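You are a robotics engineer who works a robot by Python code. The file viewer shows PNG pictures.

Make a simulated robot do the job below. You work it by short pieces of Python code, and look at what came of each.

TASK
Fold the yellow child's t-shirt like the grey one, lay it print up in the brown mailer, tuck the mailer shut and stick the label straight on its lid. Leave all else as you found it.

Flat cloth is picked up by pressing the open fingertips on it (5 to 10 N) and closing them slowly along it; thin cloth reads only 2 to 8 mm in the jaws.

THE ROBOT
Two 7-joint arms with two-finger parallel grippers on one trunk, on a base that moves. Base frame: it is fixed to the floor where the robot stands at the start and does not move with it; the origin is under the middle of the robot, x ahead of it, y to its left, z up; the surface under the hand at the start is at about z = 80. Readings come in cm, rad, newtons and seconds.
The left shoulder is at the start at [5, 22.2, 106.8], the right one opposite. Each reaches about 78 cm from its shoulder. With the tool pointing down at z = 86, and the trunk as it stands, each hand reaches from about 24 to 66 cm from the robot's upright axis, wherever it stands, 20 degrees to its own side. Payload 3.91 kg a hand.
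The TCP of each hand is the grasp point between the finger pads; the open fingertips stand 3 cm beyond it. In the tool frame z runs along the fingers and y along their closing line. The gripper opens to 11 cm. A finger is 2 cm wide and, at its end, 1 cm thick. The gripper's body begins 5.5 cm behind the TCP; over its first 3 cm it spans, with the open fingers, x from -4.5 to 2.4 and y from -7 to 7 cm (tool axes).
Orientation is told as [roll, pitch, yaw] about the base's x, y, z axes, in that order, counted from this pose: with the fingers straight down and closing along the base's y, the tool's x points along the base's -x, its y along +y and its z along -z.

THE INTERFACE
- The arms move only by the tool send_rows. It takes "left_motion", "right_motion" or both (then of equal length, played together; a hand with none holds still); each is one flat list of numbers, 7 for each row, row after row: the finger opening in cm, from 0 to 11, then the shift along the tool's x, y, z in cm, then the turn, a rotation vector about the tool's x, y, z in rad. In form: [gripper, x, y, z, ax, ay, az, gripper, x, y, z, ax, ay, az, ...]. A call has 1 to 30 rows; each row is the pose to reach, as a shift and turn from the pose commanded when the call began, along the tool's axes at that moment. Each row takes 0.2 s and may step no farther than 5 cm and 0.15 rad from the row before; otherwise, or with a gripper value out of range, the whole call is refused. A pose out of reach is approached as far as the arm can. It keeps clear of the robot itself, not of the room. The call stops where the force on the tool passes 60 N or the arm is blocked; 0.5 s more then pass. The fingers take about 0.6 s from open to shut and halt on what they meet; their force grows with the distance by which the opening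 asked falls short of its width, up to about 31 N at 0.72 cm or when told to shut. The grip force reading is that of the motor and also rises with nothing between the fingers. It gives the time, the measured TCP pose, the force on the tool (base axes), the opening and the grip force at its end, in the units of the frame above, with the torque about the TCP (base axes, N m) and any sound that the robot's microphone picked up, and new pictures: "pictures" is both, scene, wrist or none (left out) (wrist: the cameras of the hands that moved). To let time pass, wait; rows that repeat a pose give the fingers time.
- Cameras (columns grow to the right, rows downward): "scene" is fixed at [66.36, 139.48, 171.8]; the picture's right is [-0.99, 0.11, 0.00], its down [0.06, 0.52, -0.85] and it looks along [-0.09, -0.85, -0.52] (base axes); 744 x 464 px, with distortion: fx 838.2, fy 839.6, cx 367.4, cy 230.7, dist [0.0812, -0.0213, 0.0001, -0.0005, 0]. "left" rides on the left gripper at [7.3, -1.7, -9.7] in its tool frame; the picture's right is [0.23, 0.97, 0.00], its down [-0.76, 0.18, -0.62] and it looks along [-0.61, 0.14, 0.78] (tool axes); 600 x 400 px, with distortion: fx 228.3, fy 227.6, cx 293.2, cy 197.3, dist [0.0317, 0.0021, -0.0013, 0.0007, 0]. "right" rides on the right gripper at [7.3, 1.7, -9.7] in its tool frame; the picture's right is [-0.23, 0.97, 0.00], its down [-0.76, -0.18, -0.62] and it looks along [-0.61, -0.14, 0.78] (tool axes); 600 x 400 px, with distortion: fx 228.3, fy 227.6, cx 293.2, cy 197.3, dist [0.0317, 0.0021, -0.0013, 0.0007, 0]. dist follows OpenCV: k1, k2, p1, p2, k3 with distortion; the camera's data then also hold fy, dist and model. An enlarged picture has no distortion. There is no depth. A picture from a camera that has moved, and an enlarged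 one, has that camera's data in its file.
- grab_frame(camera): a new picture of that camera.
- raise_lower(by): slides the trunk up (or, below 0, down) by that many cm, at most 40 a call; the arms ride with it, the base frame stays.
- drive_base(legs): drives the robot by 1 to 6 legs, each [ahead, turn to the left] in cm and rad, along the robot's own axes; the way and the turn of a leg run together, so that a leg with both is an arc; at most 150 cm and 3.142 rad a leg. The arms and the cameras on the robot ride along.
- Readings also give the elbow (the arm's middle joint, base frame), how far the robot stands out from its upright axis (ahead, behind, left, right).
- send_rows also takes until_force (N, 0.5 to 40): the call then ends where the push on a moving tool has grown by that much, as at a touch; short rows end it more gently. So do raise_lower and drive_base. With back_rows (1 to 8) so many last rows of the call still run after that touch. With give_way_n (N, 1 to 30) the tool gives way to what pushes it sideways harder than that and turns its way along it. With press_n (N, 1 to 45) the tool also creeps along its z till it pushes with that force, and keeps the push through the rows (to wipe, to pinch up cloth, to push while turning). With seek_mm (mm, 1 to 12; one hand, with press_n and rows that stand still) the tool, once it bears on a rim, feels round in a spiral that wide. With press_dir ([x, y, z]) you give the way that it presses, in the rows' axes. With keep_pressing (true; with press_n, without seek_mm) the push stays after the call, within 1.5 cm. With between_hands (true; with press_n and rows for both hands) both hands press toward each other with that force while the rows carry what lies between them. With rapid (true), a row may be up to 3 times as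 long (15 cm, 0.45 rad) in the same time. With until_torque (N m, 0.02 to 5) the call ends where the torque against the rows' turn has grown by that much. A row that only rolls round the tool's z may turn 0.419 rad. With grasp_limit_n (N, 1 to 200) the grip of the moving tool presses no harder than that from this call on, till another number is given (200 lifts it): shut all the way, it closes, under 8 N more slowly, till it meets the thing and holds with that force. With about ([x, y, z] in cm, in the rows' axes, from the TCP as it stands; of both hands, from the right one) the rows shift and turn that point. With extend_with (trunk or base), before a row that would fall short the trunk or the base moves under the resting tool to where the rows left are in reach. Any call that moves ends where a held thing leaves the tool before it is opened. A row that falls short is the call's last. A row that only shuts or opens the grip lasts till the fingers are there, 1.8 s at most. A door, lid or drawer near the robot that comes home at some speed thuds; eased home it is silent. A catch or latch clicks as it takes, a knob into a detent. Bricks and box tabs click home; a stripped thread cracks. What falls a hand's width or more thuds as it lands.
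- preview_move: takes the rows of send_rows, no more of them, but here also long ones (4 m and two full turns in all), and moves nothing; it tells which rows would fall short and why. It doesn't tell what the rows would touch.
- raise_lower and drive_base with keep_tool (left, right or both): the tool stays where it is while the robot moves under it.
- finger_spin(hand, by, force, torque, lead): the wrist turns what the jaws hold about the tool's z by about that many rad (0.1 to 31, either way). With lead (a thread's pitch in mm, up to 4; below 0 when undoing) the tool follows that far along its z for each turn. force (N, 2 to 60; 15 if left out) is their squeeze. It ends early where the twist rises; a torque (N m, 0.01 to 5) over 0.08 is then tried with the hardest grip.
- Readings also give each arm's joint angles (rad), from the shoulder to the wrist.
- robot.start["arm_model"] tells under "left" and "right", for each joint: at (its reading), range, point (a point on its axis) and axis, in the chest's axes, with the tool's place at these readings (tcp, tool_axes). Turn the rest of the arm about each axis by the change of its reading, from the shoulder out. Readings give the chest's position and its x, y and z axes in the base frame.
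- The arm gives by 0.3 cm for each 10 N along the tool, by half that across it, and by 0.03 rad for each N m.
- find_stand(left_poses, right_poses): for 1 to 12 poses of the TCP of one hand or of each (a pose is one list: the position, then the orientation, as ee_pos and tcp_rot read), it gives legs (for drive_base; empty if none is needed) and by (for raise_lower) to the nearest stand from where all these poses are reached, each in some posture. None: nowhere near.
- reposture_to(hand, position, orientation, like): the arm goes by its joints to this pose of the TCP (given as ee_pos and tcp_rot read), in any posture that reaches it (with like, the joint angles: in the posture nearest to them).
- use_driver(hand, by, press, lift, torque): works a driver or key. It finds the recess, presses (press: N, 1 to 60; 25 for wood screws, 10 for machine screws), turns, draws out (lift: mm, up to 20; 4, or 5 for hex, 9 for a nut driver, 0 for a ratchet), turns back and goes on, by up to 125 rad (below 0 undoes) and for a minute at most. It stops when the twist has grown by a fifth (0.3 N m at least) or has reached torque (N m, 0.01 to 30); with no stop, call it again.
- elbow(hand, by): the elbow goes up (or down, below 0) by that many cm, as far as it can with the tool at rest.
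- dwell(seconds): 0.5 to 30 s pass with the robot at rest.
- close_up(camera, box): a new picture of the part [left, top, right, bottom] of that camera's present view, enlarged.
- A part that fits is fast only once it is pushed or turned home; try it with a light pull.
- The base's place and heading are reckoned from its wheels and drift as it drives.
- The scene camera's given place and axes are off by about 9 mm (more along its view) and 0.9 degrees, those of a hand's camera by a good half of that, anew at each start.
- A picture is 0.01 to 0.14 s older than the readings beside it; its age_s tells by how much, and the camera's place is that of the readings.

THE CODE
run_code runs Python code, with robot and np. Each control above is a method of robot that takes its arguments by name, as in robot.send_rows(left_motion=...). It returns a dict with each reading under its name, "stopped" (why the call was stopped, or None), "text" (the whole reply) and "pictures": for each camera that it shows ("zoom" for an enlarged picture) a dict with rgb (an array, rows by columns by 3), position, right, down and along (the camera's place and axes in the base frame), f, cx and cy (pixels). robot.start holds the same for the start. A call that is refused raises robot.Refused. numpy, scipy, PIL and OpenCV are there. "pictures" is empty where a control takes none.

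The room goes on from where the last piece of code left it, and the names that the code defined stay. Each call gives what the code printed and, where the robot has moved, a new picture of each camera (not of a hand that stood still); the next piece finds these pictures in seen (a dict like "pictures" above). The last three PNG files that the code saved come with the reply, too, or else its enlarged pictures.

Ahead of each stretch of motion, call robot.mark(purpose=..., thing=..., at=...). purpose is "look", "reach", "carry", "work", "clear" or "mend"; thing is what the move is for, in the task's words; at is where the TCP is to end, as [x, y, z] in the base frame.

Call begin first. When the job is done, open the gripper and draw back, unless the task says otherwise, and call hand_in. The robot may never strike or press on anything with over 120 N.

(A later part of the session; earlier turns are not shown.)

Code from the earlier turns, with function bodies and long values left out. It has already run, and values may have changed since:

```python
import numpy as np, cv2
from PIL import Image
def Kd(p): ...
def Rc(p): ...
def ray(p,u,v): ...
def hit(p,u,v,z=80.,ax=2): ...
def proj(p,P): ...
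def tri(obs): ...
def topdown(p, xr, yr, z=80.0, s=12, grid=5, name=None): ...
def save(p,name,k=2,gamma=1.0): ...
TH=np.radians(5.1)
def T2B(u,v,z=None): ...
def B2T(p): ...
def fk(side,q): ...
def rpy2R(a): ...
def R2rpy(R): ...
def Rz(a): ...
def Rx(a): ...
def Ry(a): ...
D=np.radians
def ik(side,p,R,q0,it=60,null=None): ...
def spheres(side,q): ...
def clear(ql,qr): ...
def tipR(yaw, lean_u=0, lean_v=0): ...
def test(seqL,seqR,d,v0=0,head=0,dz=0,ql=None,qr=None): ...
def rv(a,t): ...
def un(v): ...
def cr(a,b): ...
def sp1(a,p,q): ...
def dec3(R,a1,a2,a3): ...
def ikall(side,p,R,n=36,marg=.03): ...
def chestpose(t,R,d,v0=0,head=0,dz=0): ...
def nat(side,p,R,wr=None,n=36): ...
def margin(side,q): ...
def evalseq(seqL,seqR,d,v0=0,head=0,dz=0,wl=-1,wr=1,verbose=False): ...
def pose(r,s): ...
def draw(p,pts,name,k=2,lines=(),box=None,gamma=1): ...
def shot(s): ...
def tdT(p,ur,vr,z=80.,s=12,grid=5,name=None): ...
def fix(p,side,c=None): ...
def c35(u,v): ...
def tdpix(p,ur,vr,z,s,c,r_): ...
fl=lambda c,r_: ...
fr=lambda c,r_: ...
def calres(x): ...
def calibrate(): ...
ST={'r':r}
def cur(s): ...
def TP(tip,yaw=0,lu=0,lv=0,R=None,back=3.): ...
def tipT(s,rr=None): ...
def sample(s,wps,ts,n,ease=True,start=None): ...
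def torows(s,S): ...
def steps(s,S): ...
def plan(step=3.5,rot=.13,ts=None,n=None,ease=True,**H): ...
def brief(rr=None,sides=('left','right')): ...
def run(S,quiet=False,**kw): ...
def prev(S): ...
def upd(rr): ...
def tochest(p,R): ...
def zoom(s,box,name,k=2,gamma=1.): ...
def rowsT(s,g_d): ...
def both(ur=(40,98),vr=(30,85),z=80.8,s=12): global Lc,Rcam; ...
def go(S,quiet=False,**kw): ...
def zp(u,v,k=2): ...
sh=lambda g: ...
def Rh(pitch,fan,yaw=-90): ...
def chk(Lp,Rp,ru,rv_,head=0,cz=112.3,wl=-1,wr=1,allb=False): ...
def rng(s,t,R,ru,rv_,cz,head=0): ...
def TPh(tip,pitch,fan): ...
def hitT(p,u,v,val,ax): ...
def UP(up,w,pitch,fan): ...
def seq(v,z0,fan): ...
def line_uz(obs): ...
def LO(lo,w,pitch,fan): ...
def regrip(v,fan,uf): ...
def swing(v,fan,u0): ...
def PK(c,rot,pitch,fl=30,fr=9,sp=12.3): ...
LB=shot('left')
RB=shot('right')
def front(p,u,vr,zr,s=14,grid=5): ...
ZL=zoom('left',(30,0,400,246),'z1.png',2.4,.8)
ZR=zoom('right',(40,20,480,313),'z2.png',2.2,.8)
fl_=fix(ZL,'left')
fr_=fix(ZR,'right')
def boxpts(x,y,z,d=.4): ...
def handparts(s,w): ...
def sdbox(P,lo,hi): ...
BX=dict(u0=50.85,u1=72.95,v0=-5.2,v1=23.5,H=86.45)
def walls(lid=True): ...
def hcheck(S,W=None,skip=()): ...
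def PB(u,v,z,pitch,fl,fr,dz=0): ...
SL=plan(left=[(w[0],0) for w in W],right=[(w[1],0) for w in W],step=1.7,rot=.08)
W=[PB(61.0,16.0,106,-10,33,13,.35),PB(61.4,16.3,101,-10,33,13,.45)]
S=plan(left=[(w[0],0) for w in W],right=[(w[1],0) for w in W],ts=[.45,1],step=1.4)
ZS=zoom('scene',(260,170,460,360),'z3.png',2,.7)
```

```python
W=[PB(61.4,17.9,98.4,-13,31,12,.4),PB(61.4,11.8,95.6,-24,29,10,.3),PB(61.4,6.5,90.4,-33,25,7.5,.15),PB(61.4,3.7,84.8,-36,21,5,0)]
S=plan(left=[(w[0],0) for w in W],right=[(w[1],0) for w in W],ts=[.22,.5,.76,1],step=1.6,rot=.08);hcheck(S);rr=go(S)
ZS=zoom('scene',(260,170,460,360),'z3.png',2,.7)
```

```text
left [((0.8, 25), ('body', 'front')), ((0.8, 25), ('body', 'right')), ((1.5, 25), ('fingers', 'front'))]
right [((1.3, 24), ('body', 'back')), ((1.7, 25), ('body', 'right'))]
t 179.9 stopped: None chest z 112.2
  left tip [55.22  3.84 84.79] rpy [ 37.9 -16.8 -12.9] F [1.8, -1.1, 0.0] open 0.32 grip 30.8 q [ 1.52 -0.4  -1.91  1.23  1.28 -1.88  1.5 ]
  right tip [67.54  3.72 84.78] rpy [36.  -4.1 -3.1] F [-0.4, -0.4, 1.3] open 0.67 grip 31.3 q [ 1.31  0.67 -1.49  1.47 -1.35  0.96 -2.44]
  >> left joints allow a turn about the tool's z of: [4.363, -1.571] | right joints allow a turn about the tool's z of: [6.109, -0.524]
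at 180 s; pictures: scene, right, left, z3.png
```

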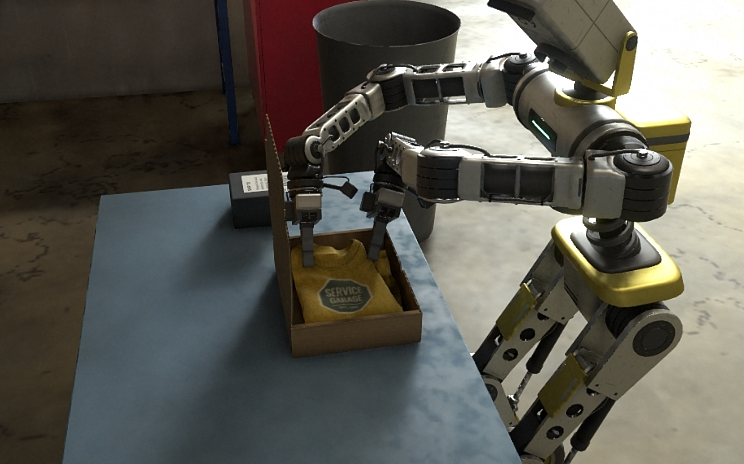

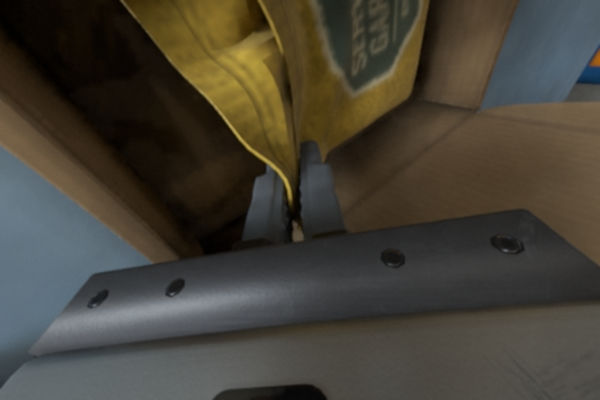

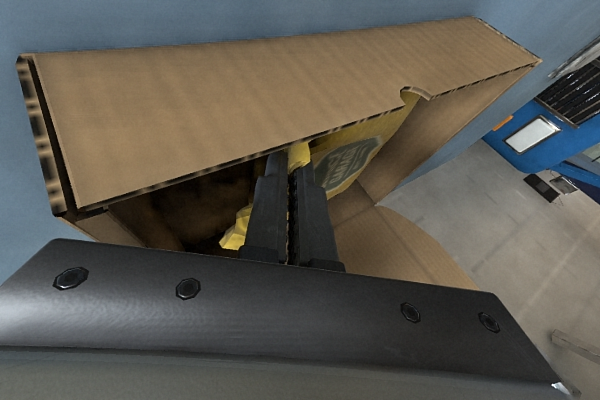

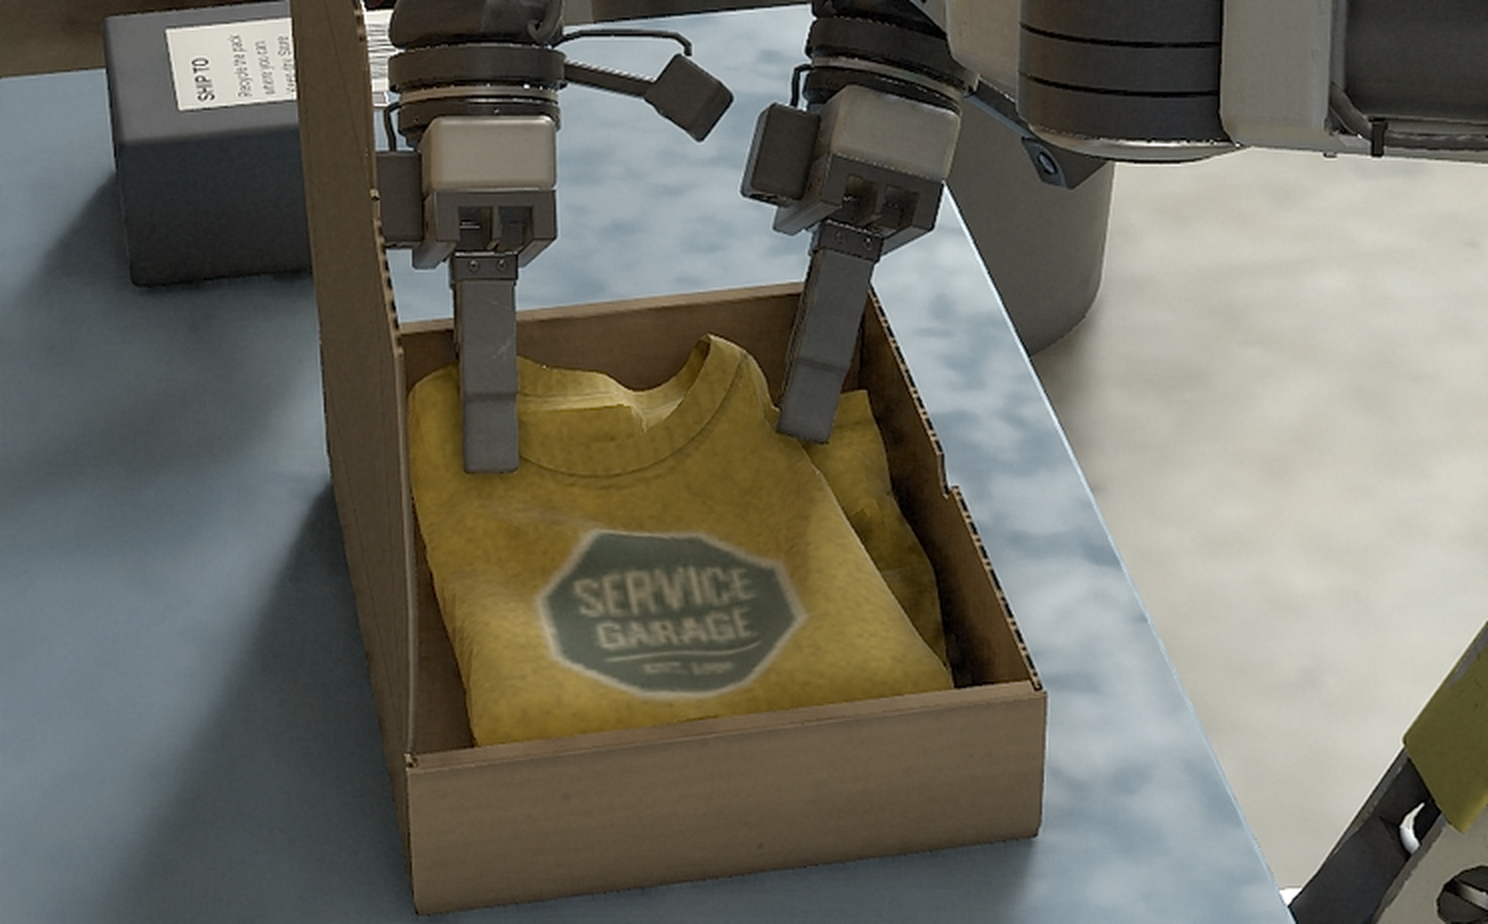

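```python
RB2=shot('right');print('fold end far corner',hitT(fix(RB2,'right'),414,100,81.3,2).round(1))
W=[(PB(61.4,3.7,84.9,-35.5,21,5),2.0),(PB(60.6,1.6,87.5,-29,20,6),2.4),(PB(59.8,0.2,90,-23,19,7),2.4),(PB(59,1,95,-12,17,7),2.4)]
robot.mark(purpose='clear',thing="folded yellow t-shirt in the mailer",at=list(W[-1][0][1][0]))
S=plan(left=[(w[0][0],w[1]) for w in W],right=[(w[0][1],w[1]) for w in W],ts=[.22,.48,.7,1],step=1.5,rot=.08);hcheck(S);rr=go(S)
ZS=zoom('scene',(260,170,460,360),'z3.png',2,.7)
```

```text
fold end far corner [72.1 21.7 81.3]
left [((0.7, 0), ('body', 'front')), ((0.7, 0), ('body', 'right')), ((1.4, 3), ('fingers', 'front')), ((2.9, 6), ('fingers', 'right'))]
right [((1.3, 0), ('body', 'back')), ((1.7, 0), ('body', 'right')), ((2.9, 5), ('fingers', 'right'))]
t 187.8 stopped: None chest z 112.29
  left tip [52.86  0.93 94.96] rpy [ 12.8 -16.9  -3.6] F [-0.1, 0.8, -0.6] open 2.3 grip 0.0 q [ 1.77 -0.19 -1.63  1.55  1.49 -1.73  1.67]
  right tip [65.17  0.92 95.07] rpy [12.4 -6.6 -1.6] F [1.3, -0.3, 2.2] open 2.4 grip 0.1 q [ 1.66  0.62 -1.56  1.64 -1.49  1.38 -2.09]
  >> left joints allow a turn about the tool's z of: [4.538, -1.396] | right joints allow a turn about the tool's z of: [5.061, -0.873]
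at 188 s; pictures: scene, right, left, z3.png
```

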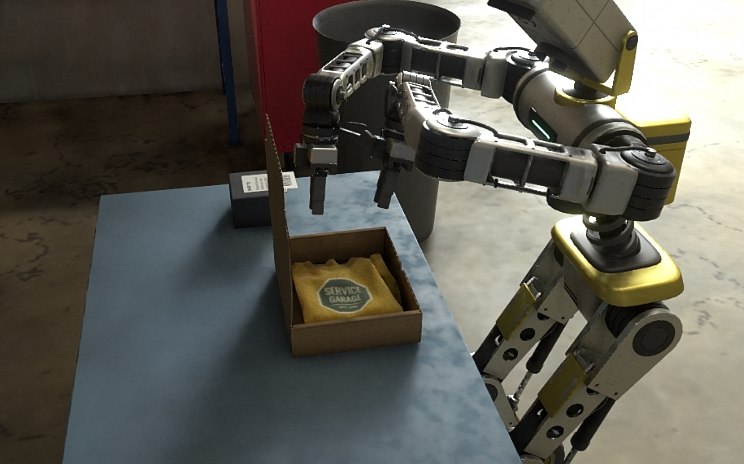

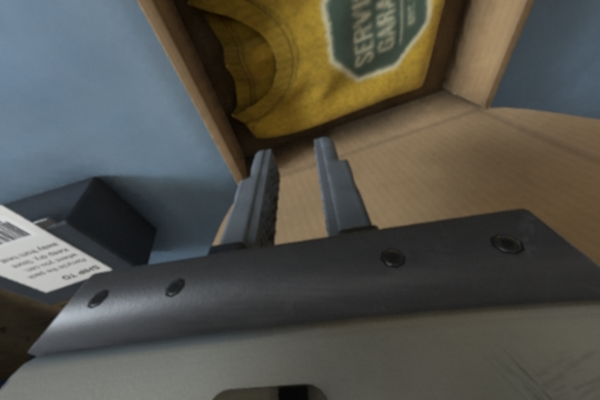

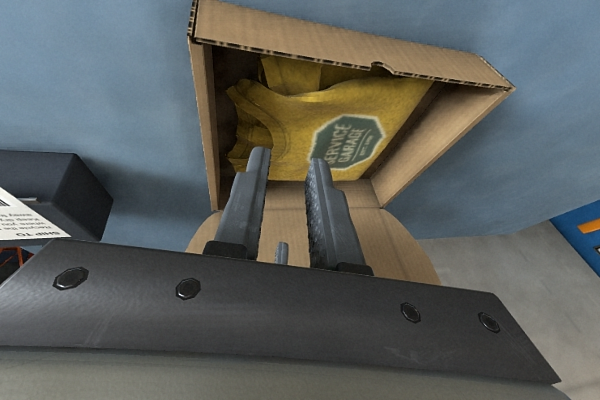

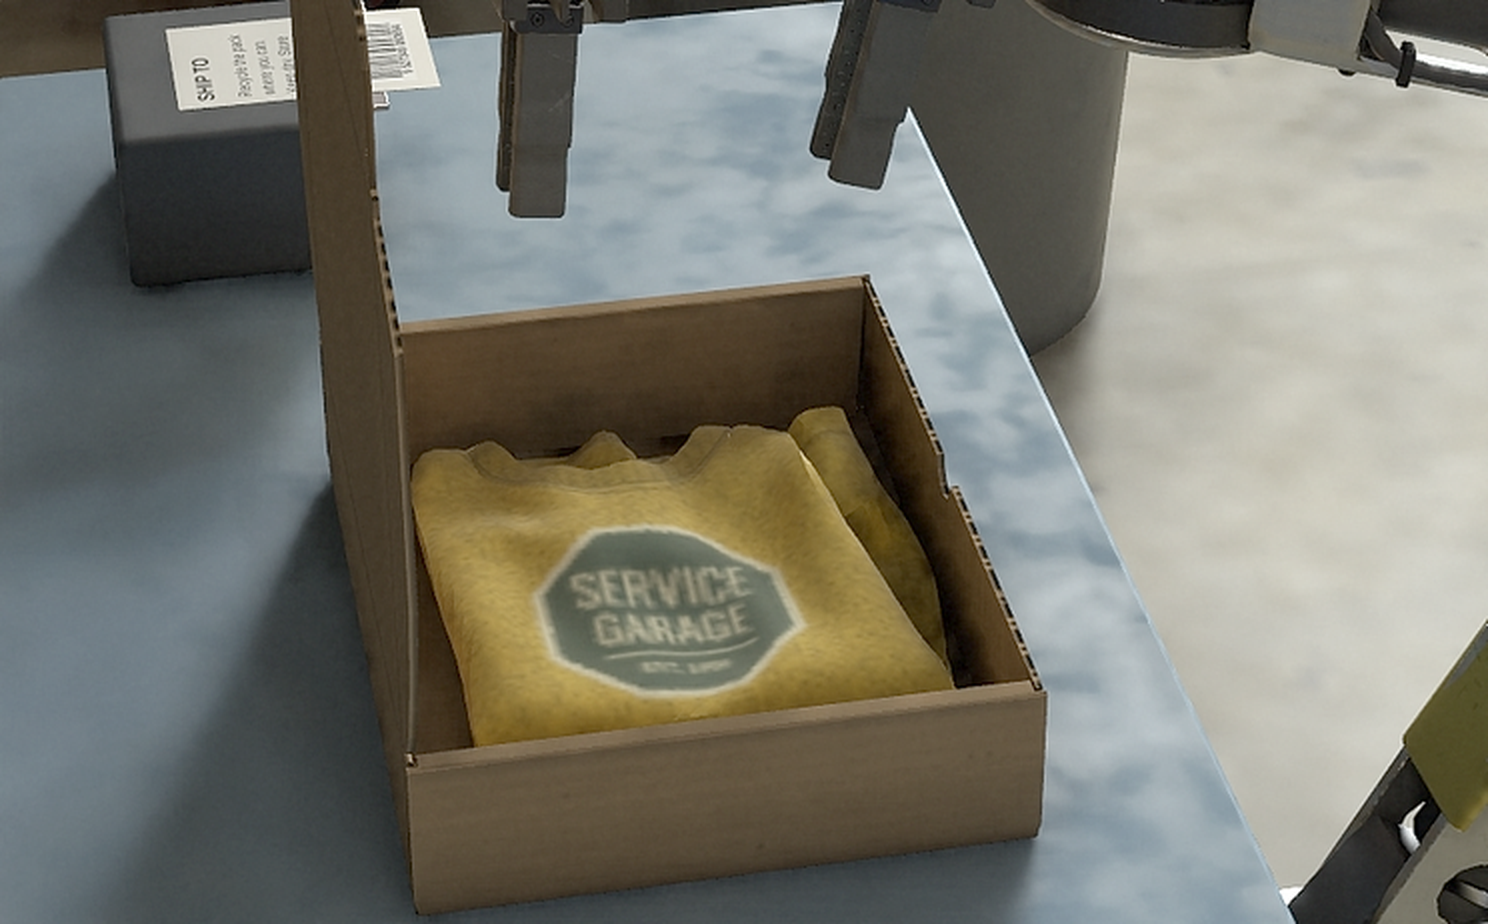

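```python
LC=shot('left');RC=shot('right');rC=ST['r']
a=tdT(fix(LC,'left'),(48,76),(-8,26),82.3,20);b=tdT(fix(RC,'right'),(48,76),(-8,26),82.3,20);Image.fromarray(np.hstack([a,b])).save('td_hands.png')
ZL=zoom('left',(180,0,520,226),'z1.png',2.4,.75);ZR=zoom('right',(170,0,500,220),'z2.png',2.2,.7)
```

```text
at 188 s; pictures: td_hands.png, z1.png, z2.png
```

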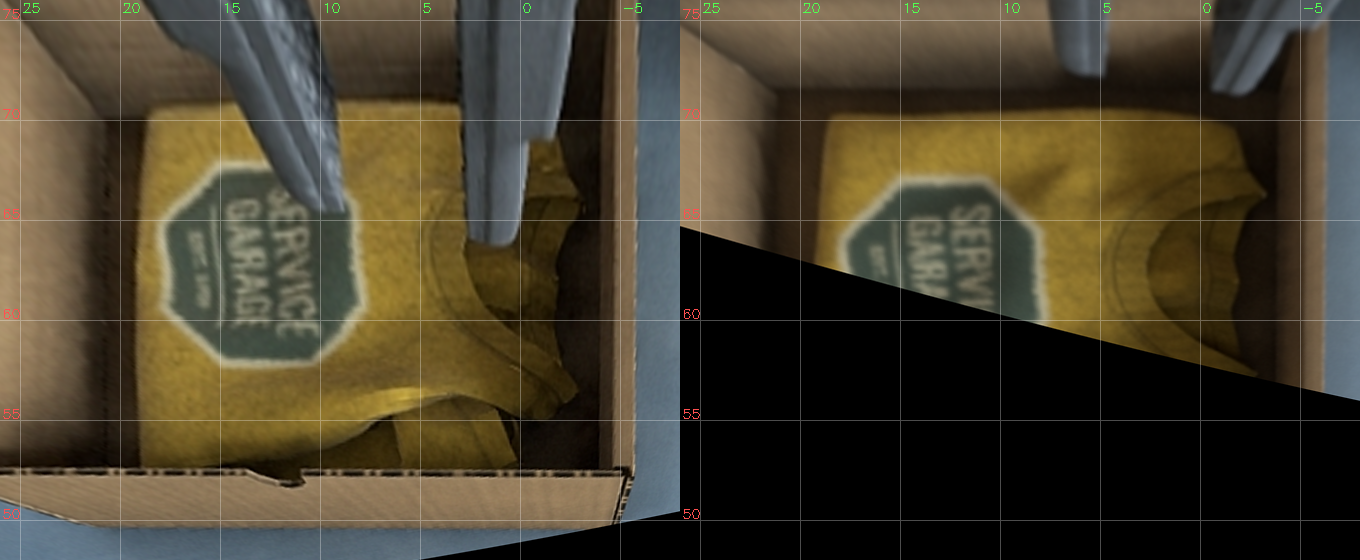

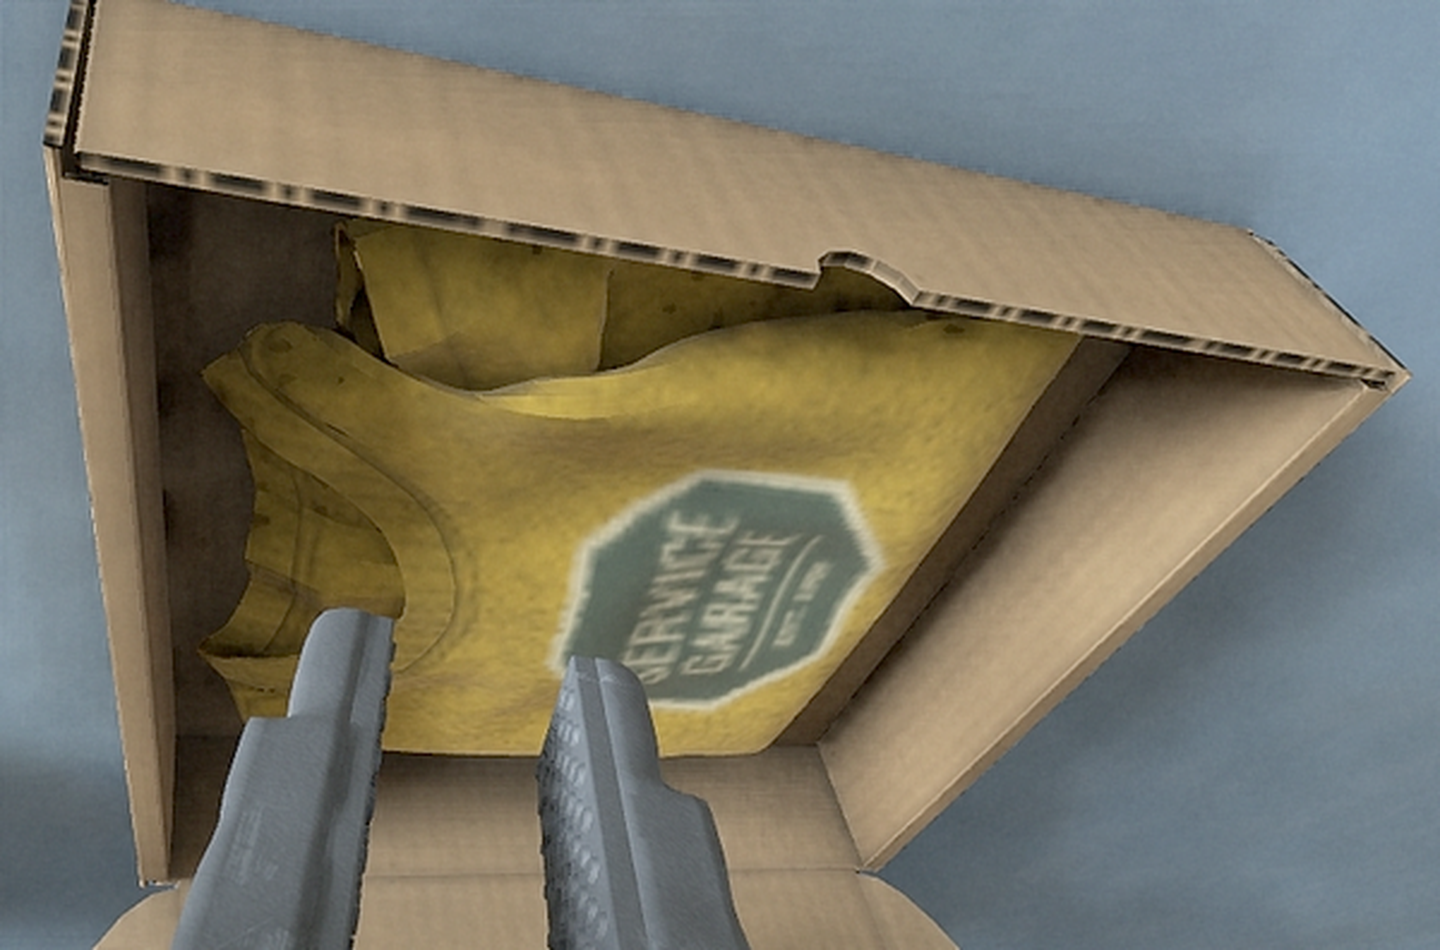

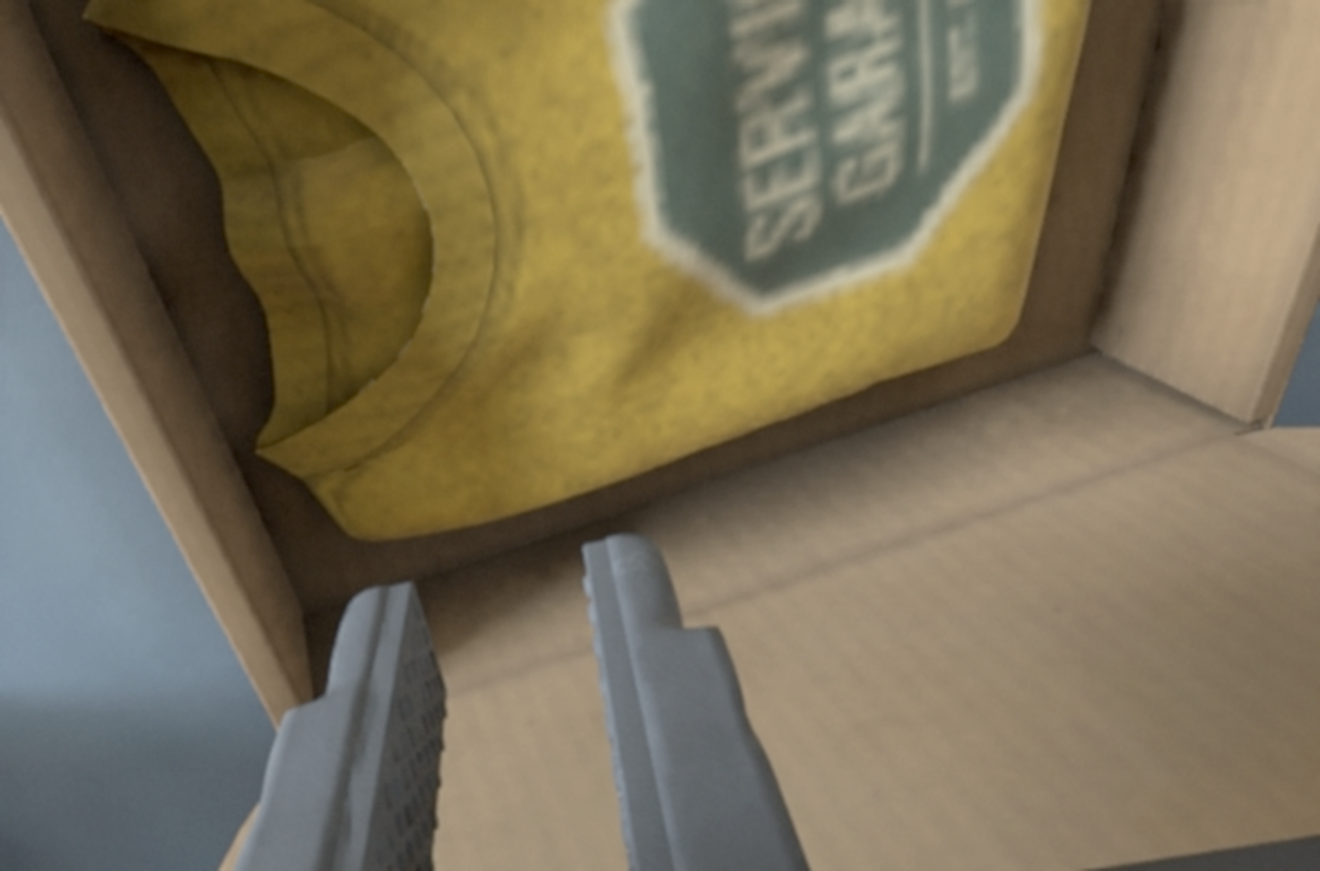

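```python
print('crease R',[hitT(fl_,*zp(*uv,2.4),72.8,0).round(2) for uv in((385,385),(345,600),(287,920))])
print('crease R (right cam)',[hitT(fr_,*zp(*uv,2.2),72.8,0).round(2) for uv in((333,410),(243,725))])
print('crease L (right cam)',[hitT(fr_,*zp(*uv,2.2),73.05,0).round(2) for uv in((858,250),(960,415),(1068,555))])
print('wing L top inner',hitT(fr_,*zp(1072,560,2.2),73.05,0).round(2),'lid corner',hitT(fr_,*zp(1080,583,2.2),73.05,0).round(2),hitT(fr_,*zp(1068,588,2.2),73.05,0).round(2))
print('wing R top inner',hitT(fl_,*zp(280,918,2.4),72.8,0).round(2),'flap crease',hitT(fl_,*zp(500,933,2.4),72.85,0).round(2),'hinge',hitT(fl_,*zp(700,408,2.4),72.7,0).round(2))
a=front(fix(LB,'left'),72.85,(-13,32),(82,116),16);b=front(fix(RB,'right'),72.85,(-13,32),(82,116),16);Image.fromarray(np.hstack([a,b])).save('z1.png')
```

```text
crease R [array([72.8 , -4.2 , 86.77]), array([72.8 , -4.12, 96.35]), array([ 72.8 ,  -3.97, 107.92])]
crease R (right cam) [array([72.8 , -4.78, 87.25]), array([ 72.8 ,  -4.08, 104.95])]
crease L (right cam) [array([73.05, 22.81, 87.36]), array([ 73.05,  22.47, 100.69]), array([ 73.05,  22.84, 107.75])]
wing L top inner [ 73.05  22.86 107.96] lid corner [ 73.05  22.67 108.77] [ 73.05  22.28 108.81]
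wing R top inner [ 72.8   -4.18 107.85] flap crease [ 72.85   2.3  108.52] hinge [72.7   7.67 86.55]
at 188 s; pictures: z1.png
```

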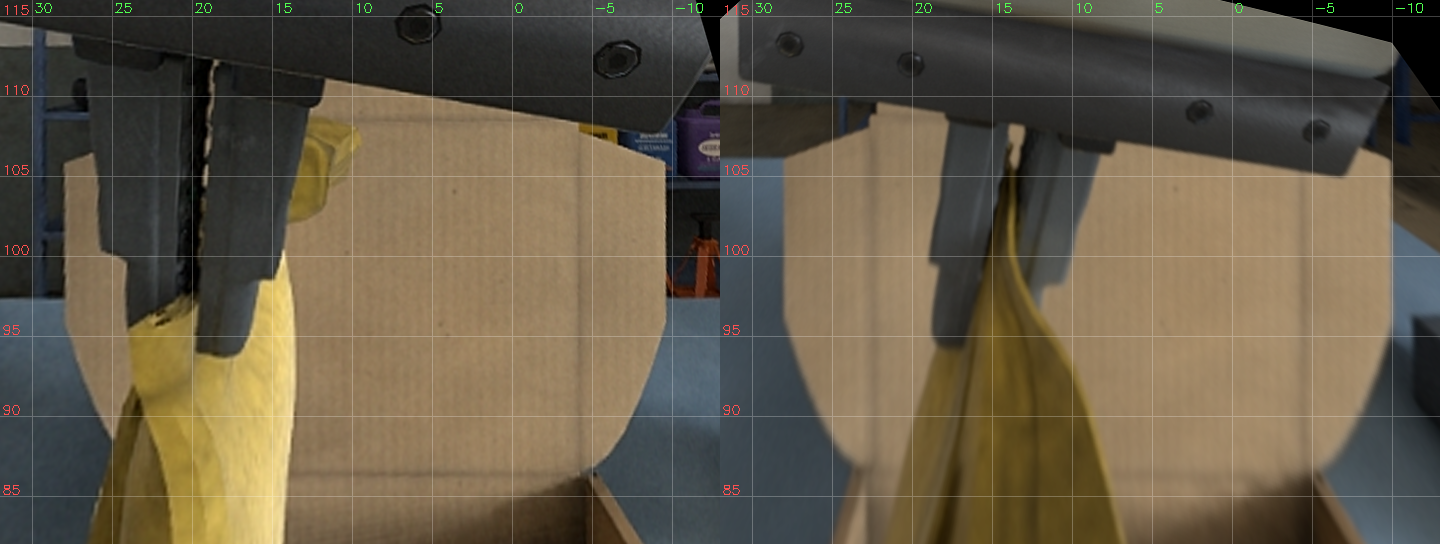

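```python
CL=np.array([73.2,22.6]);CR=np.array([72.9,-4.1])
def WF(s,phi,rho=3.1,z=104.3,lam=25,out=0):
    sg=1 if s=='left' else -1;C=CL if s=='left' else CR;M=Rz(D(sg*phi));R=M@tipR(-90*sg,0,sg*lam)
    t=np.r_[C,z]+M@np.array([0,sg*rho,0])-out*R[:,2];return TP(t,R=R)
LID={'panel':((72.8,-4.1,86),(73.2,22.6,113.6))}
for lam,rho,z in((25,3.1,104.3),(32,3.2,104.),(35,3.4,103.8),(20,3.4,104.6)):
    for phi in(120,135):
        print(lam,rho,z,phi,end=' ');hcheck({'left':[(*WF('left',phi,rho,z,lam),.7)]},LID)
    def tt(P): return B2T(P[0]+3*P[1][:,2]),Rz(-TH)@P[1]
    for phi in (0,90,135): chk(tt(WF('left',phi,rho,z,lam)),tt(WF('right',phi,rho,z,lam)),15.3,10.0,0.8,112.3,-1,-1)
```

```text
25 3.1 104.3 120 left [((-0.2, 0), ('body', 'panel')), ((0.8, 0), ('fingers', 'panel'))]
25 3.1 104.3 135 left [((-0.2, 0), ('body', 'panel')), ((0.2, 0), ('fingers', 'panel'))]
   l n14 m0.52 q[ 1.9  0.5 -1.9  0.9  2.3 -1.5 -1.2] el[31. 34.  9.] wr[58. 24. 12.] | r n13 m0.51 q[ 1.9  0.5 -1.9  1.   2.3 -1.5 -1.2] el[ 30. -36.   9.] wr[ 57. -27.  12.] clear 30.6
   l n13 m0.66 q[ 2.   0.5 -1.8  1.6  1.6 -1.3  1.1] el[29. 36. 11.] wr[46. 12. 12.] | r n13 m0.69 q[ 2.1  0.6 -1.9  1.7  1.6 -1.3  1.1] el[ 28. -38.  12.] wr[ 45. -15.  12.] clear 11.5
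   l n11 m0.50 q[ 2.1  0.2 -2.   1.3  1.8 -1.5  1.7] el[31. 25. 15.] wr[49.  3. 12.] | r n11 m0.50 q[ 2.2  0.2 -2.1  1.4  1.8 -1.5  1.8] el[ 30. -28.  15.] wr[49. -6. 12.] clear -1.0
32 3.2 104.0 120 left [((-0.0, 0), ('body', 'panel')), ((1.0, 0), ('fingers', 'panel'))]
32 3.2 104.0 135 left [((-0.2, 0), ('body', 'panel')), ((0.3, 0), ('fingers', 'panel'))]
   l n12 m0.52 q[ 1.8  0.5 -1.7  0.9  2.3 -1.5 -1.2] el[31. 35.  7.] wr[58. 27. 10.] | r n12 m0.51 q[ 1.8  0.6 -1.7  1.   2.3 -1.5 -1.2] el[ 30. -38.   6.] wr[ 57. -30.  10.] clear 31.1
   l n13 m0.71 q[ 2.   0.6 -1.8  1.7  1.4 -1.3  1.2] el[29. 37. 11.] wr[43. 12. 10.] | r n12 m0.68 q[ 2.1  0.7 -1.9  1.8  1.5 -1.3  1.2] el[ 27. -39.  12.] wr[ 43. -15.  10.] clear 11.5
   l n10 m0.48 q[ 2.1  0.1 -2.   1.3  1.6 -1.5  1.8] el[31. 25. 14.] wr[47.  1. 10.] | r n10 m0.50 q[ 2.1  0.2 -2.1  1.4  1.6 -1.5  1.9] el[ 30. -27.  15.] wr[47. -4. 10.] clear -3.3
35 3.4 103.8 120 left [((0.6, 0), ('body', 'panel')), ((1.2, 0), ('fingers', 'panel'))]
35 3.4 103.8 135 left [((-0.2, 0), ('body', 'panel')), ((0.5, 0), ('fingers', 'panel'))]
   l n12 m0.54 q[ 1.8  0.5 -1.7  0.9  2.3 -1.5 -1.2] el[31. 36.  6.] wr[58. 28. 10.] | r n12 m0.53 q[ 1.8  0.6 -1.7  1.   2.3 -1.5 -1.2] el[ 29. -38.   6.] wr[ 57. -31.  10.] clear 31.6
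   l n13 m0.72 q[ 2.   0.6 -1.8  1.8  1.3 -1.3  1.2] el[28. 37. 10.] wr[42. 12. 10.] | r n13 m0.66 q[ 2.   0.7 -1.7  1.9  1.3 -1.3  1.2] el[ 27. -40.   9.] wr[ 41. -15.  10.] clear 11.5
   l n10 m0.46 q[ 2.1  0.1 -2.   1.4  1.6 -1.5  1.9] el[31. 24. 14.] wr[47.  1. 10.] | r n10 m0.49 q[ 2.1  0.2 -2.1  1.5  1.6 -1.5  1.9] el[ 30. -27.  15.] wr[46. -3. 10.] clear -5.0
20 3.4 104.6 120 left [((-0.1, 0), ('body', 'panel')), ((1.1, 0), ('fingers', 'panel'))]
20 3.4 104.6 135 left [((-0.2, 0), ('body', 'panel')), ((0.4, 0), ('fingers', 'panel'))]
   l n13 m0.49 q[ 2.   0.4 -2.   0.9  2.4 -1.5 -1.2] el[31. 32. 11.] wr[58. 23. 13.] | r n12 m0.52 q[ 2.   0.5 -2.   0.9  2.3 -1.5 -1.2] el[ 30. -35.  11.] wr[ 57. -26.  13.] clear 30.9
   l n12 m0.63 q[ 2.1  0.5 -1.9  1.5  1.8 -1.3  1. ] el[29. 34. 14.] wr[47. 12. 13.] | r n12 m0.63 q[ 2.1  0.6 -1.9  1.6  1.7 -1.4  1. ] el[ 28. -37.  12.] wr[ 46. -15.  13.] clear 11.5
   l n11 m0.51 q[ 2.1  0.2 -2.   1.2  1.9 -1.5  1.7] el[31. 25. 15.] wr[50.  4. 13.] | r n11 m0.50 q[ 2.2  0.2 -2.1  1.3  1.9 -1.5  1.7] el[ 30. -28.  15.] wr[50. -7. 13.] clear -0.2
at 188 s; pictures: none, as the robot has not moved
```

```python
A=WF('left',0,3.2,105.4,3,out=6);B=TP((54,-14,110),10,0,0)
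robot.mark(purpose='reach',thing="brown mailer, side wings of the lid",at=list(A[0]))
S=plan(left=[(TP((55,12,104),-25,-8,0),2.4),(TP((64,24,111),-68,-2,3),2.4),(A,2.4)],right=[(TP((61,-4,101),2,-5,-6),2.4),(TP((56,-11,107.5),7,-2,-2),2.4),(B,2.4)],step=3.6,rot=.13);hcheck(S);rr=go(S)
if rr:
    Bp=TP((62,-13,113),70,0,0)
    Q=nat('right',*tochest(*Bp),-1,72);q=Q[margin('right',Q).argmax()];print(q.round(2));q0=np.array(ST['r']['right_joint angles'])
    C=np.array(ST['r']['chest axes'])
    for t in np.linspace(0,1,7):
        p,R,pts,_=fk('right',q0*(1-t)+q*t);print(B2T(C.T@(p+3*R[:,2])+ST['r']['chest position']).round(0),end=' ')
```

```text
left [((-0.2, 22), ('fingers', 'back'))]
right []
t 193.4 stopped: None chest z 112.3
  left tip [ 73.23  26.1  111.21] rpy [ -0.3  -3.1 -90. ] F [1.0, -0.3, -0.9] open 2.3 grip 0.1 q [ 1.94  0.16 -1.56  0.54  1.76 -1.9  -1.17]
  right tip [ 54.01 -13.97 109.94] rpy [-0.1 -0.2 10. ] F [1.1, -0.1, 0.7] open 2.4 grip 0.1 q [ 2.12  0.96 -1.59  1.84 -1.14  1.89 -2.36]
  >> left joints allow a turn about the tool's z of: [1.745, -4.189] | right joints allow a turn about the tool's z of: [5.585, -0.698]
[ 2.48  0.61 -2.23  1.41  2.27 -1.65 -0.63]
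[ 54. -14. 110.] [ 53.   2. 116.] [ 59.   9. 129.] [ 72.   5. 136.] [ 81.  -5. 130.] [ 77. -12. 118.] [ 62. -13. 113.]
at 193 s; pictures: scene, right, left
```

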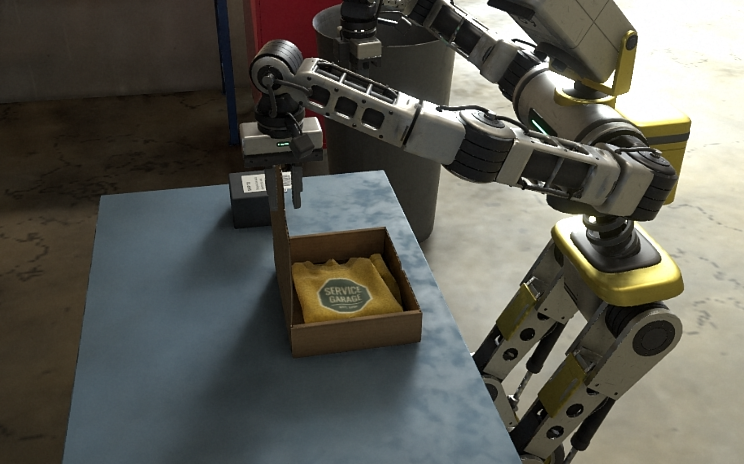

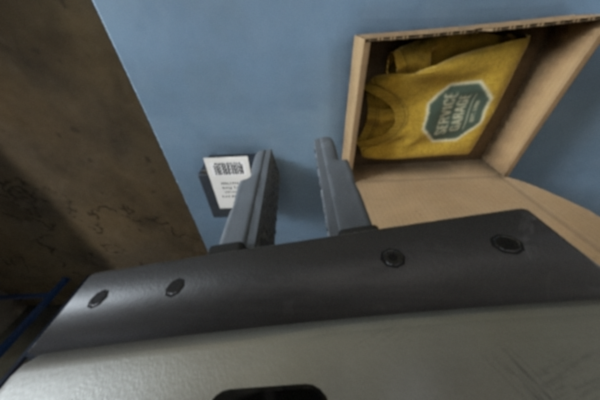

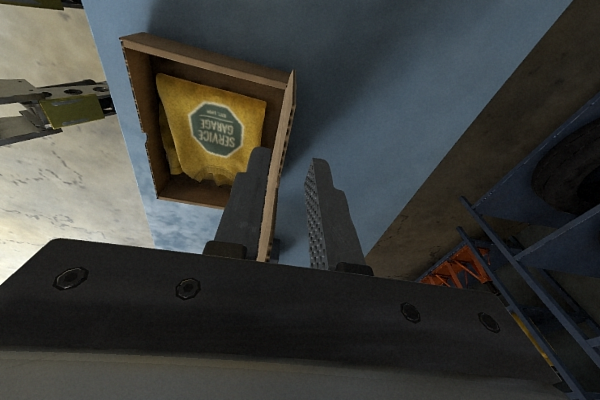

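```python
RD=shot('right');LD=shot('left');rD=ST['r']
ZLab=zoom('right',(165,135,300,225),'z1.png',1.6,.9);ZLD=zoom('left',(110,20,380,270),'z2.png',2.4,.75)
Bp=TP((60,-19,113),75,0,0)
Q=nat('right',*tochest(*Bp),-1,72);q=Q[margin('right',Q).argmax()]
robot.mark(purpose='reach',thing="brown mailer, right wing of the lid",at=list(Bp[0]))
rr=robot.reposture_to(hand='right',position=list(Bp[0]),orientation=list(R2rpy(Bp[1])),like=list(q));upd(rr)
```

```text
t 199.1 stopped: None chest z 112.32
  left tip [ 73.23  26.09 111.23] rpy [ -0.3  -3.1 -90. ] F [2.7, 1.2, 0.4] open 2.3 grip 0.1 q [ 1.94  0.17 -1.56  0.54  1.76 -1.9  -1.16]
  right tip [ 59.96 -19.01 113.02] rpy [ 0.1 -0.1 74.9] F [-0.3, 1.3, 1.1] open 2.4 grip 0.0 q [ 2.46  0.82 -2.14  1.48  2.13 -1.76 -0.75]
at 199 s; pictures: scene, right, z1.png, z2.png
```

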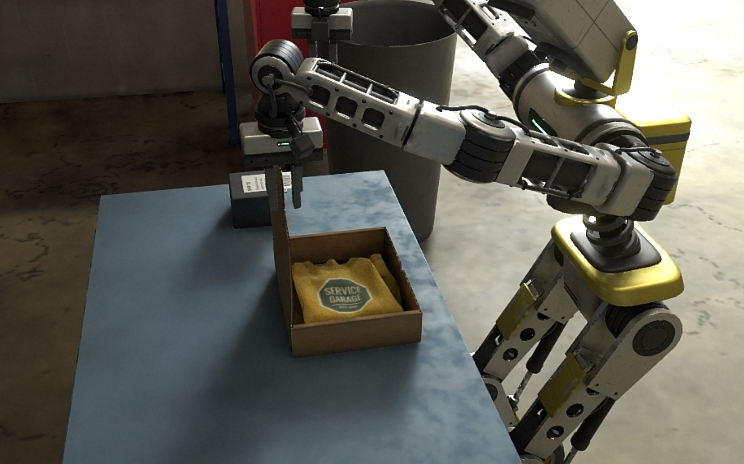

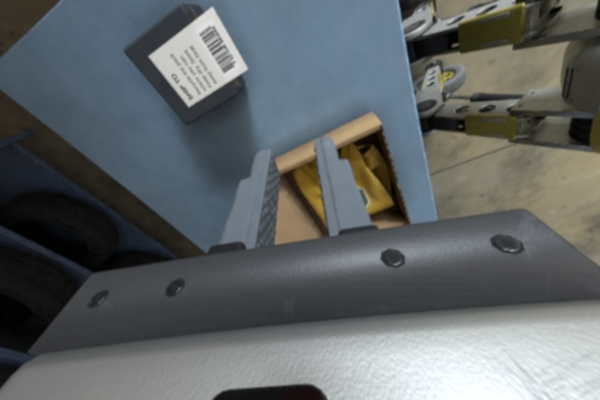

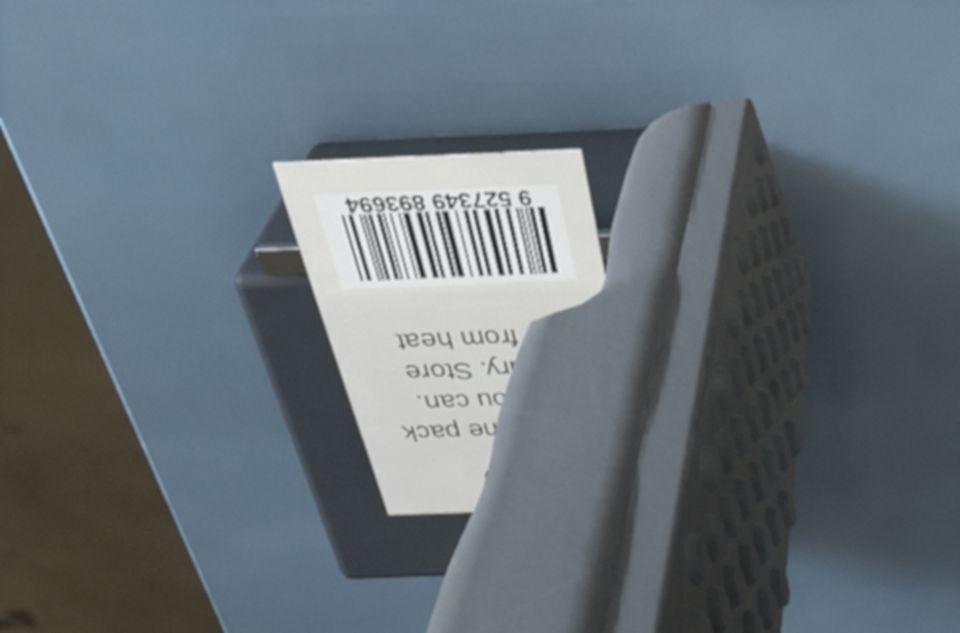

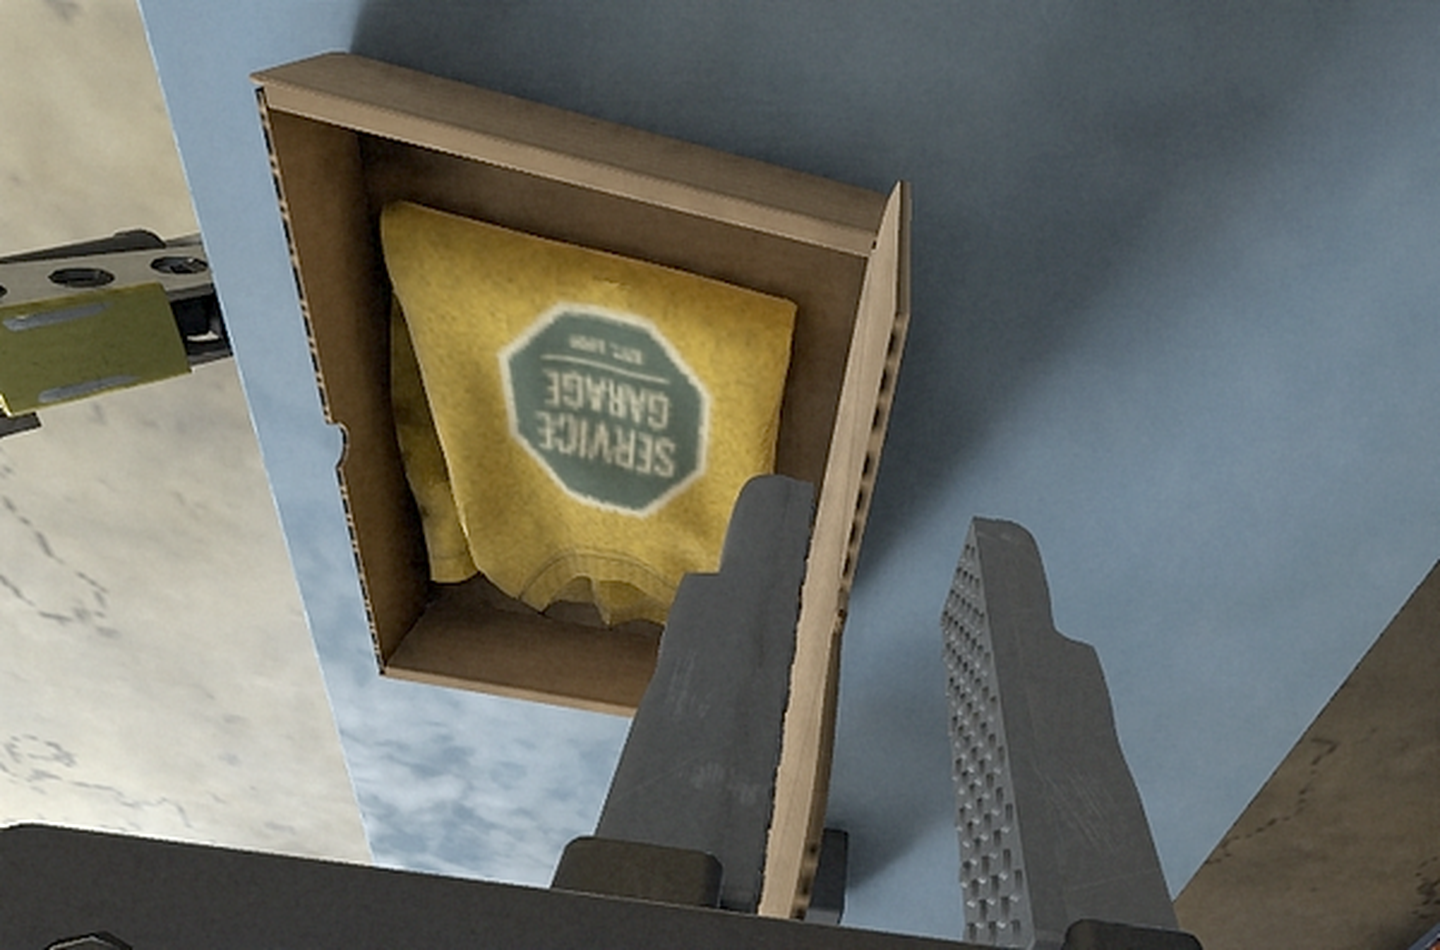

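```python
RE=shot('right');rE=ST['r'];ZLab2=zoom('right',(100,0,300,133),'z1.png',2,.9)
B=WF('right',0,3.2,105.4,3,out=5)
robot.mark(purpose='reach',thing="brown mailer, right wing of the lid",at=list(B[0]))
S=plan(right=[(TP((69,-12.5,112.3),85,0,-2),2.4),(B,2.4)],step=2.8);rr=go(S)
RF=shot('right');rF=ST['r'];ZRF=zoom('right',(200,20,470,270),'z2.png',2.4,.75)
```

```text
t 201.4 stopped: None chest z 112.26
  right tip [ 72.86  -7.5  110.35] rpy [ 0.1 -3.  90. ] F [0.8, -1.4, 1.4] open 2.4 grip 0.1 q [ 2.09  0.28 -2.02  0.73  2.16 -1.74 -1.16]
  >> right joints allow a turn about the tool's z of: [4.189, -1.92]
at 201 s; pictures: scene, right, z1.png, z2.png
```

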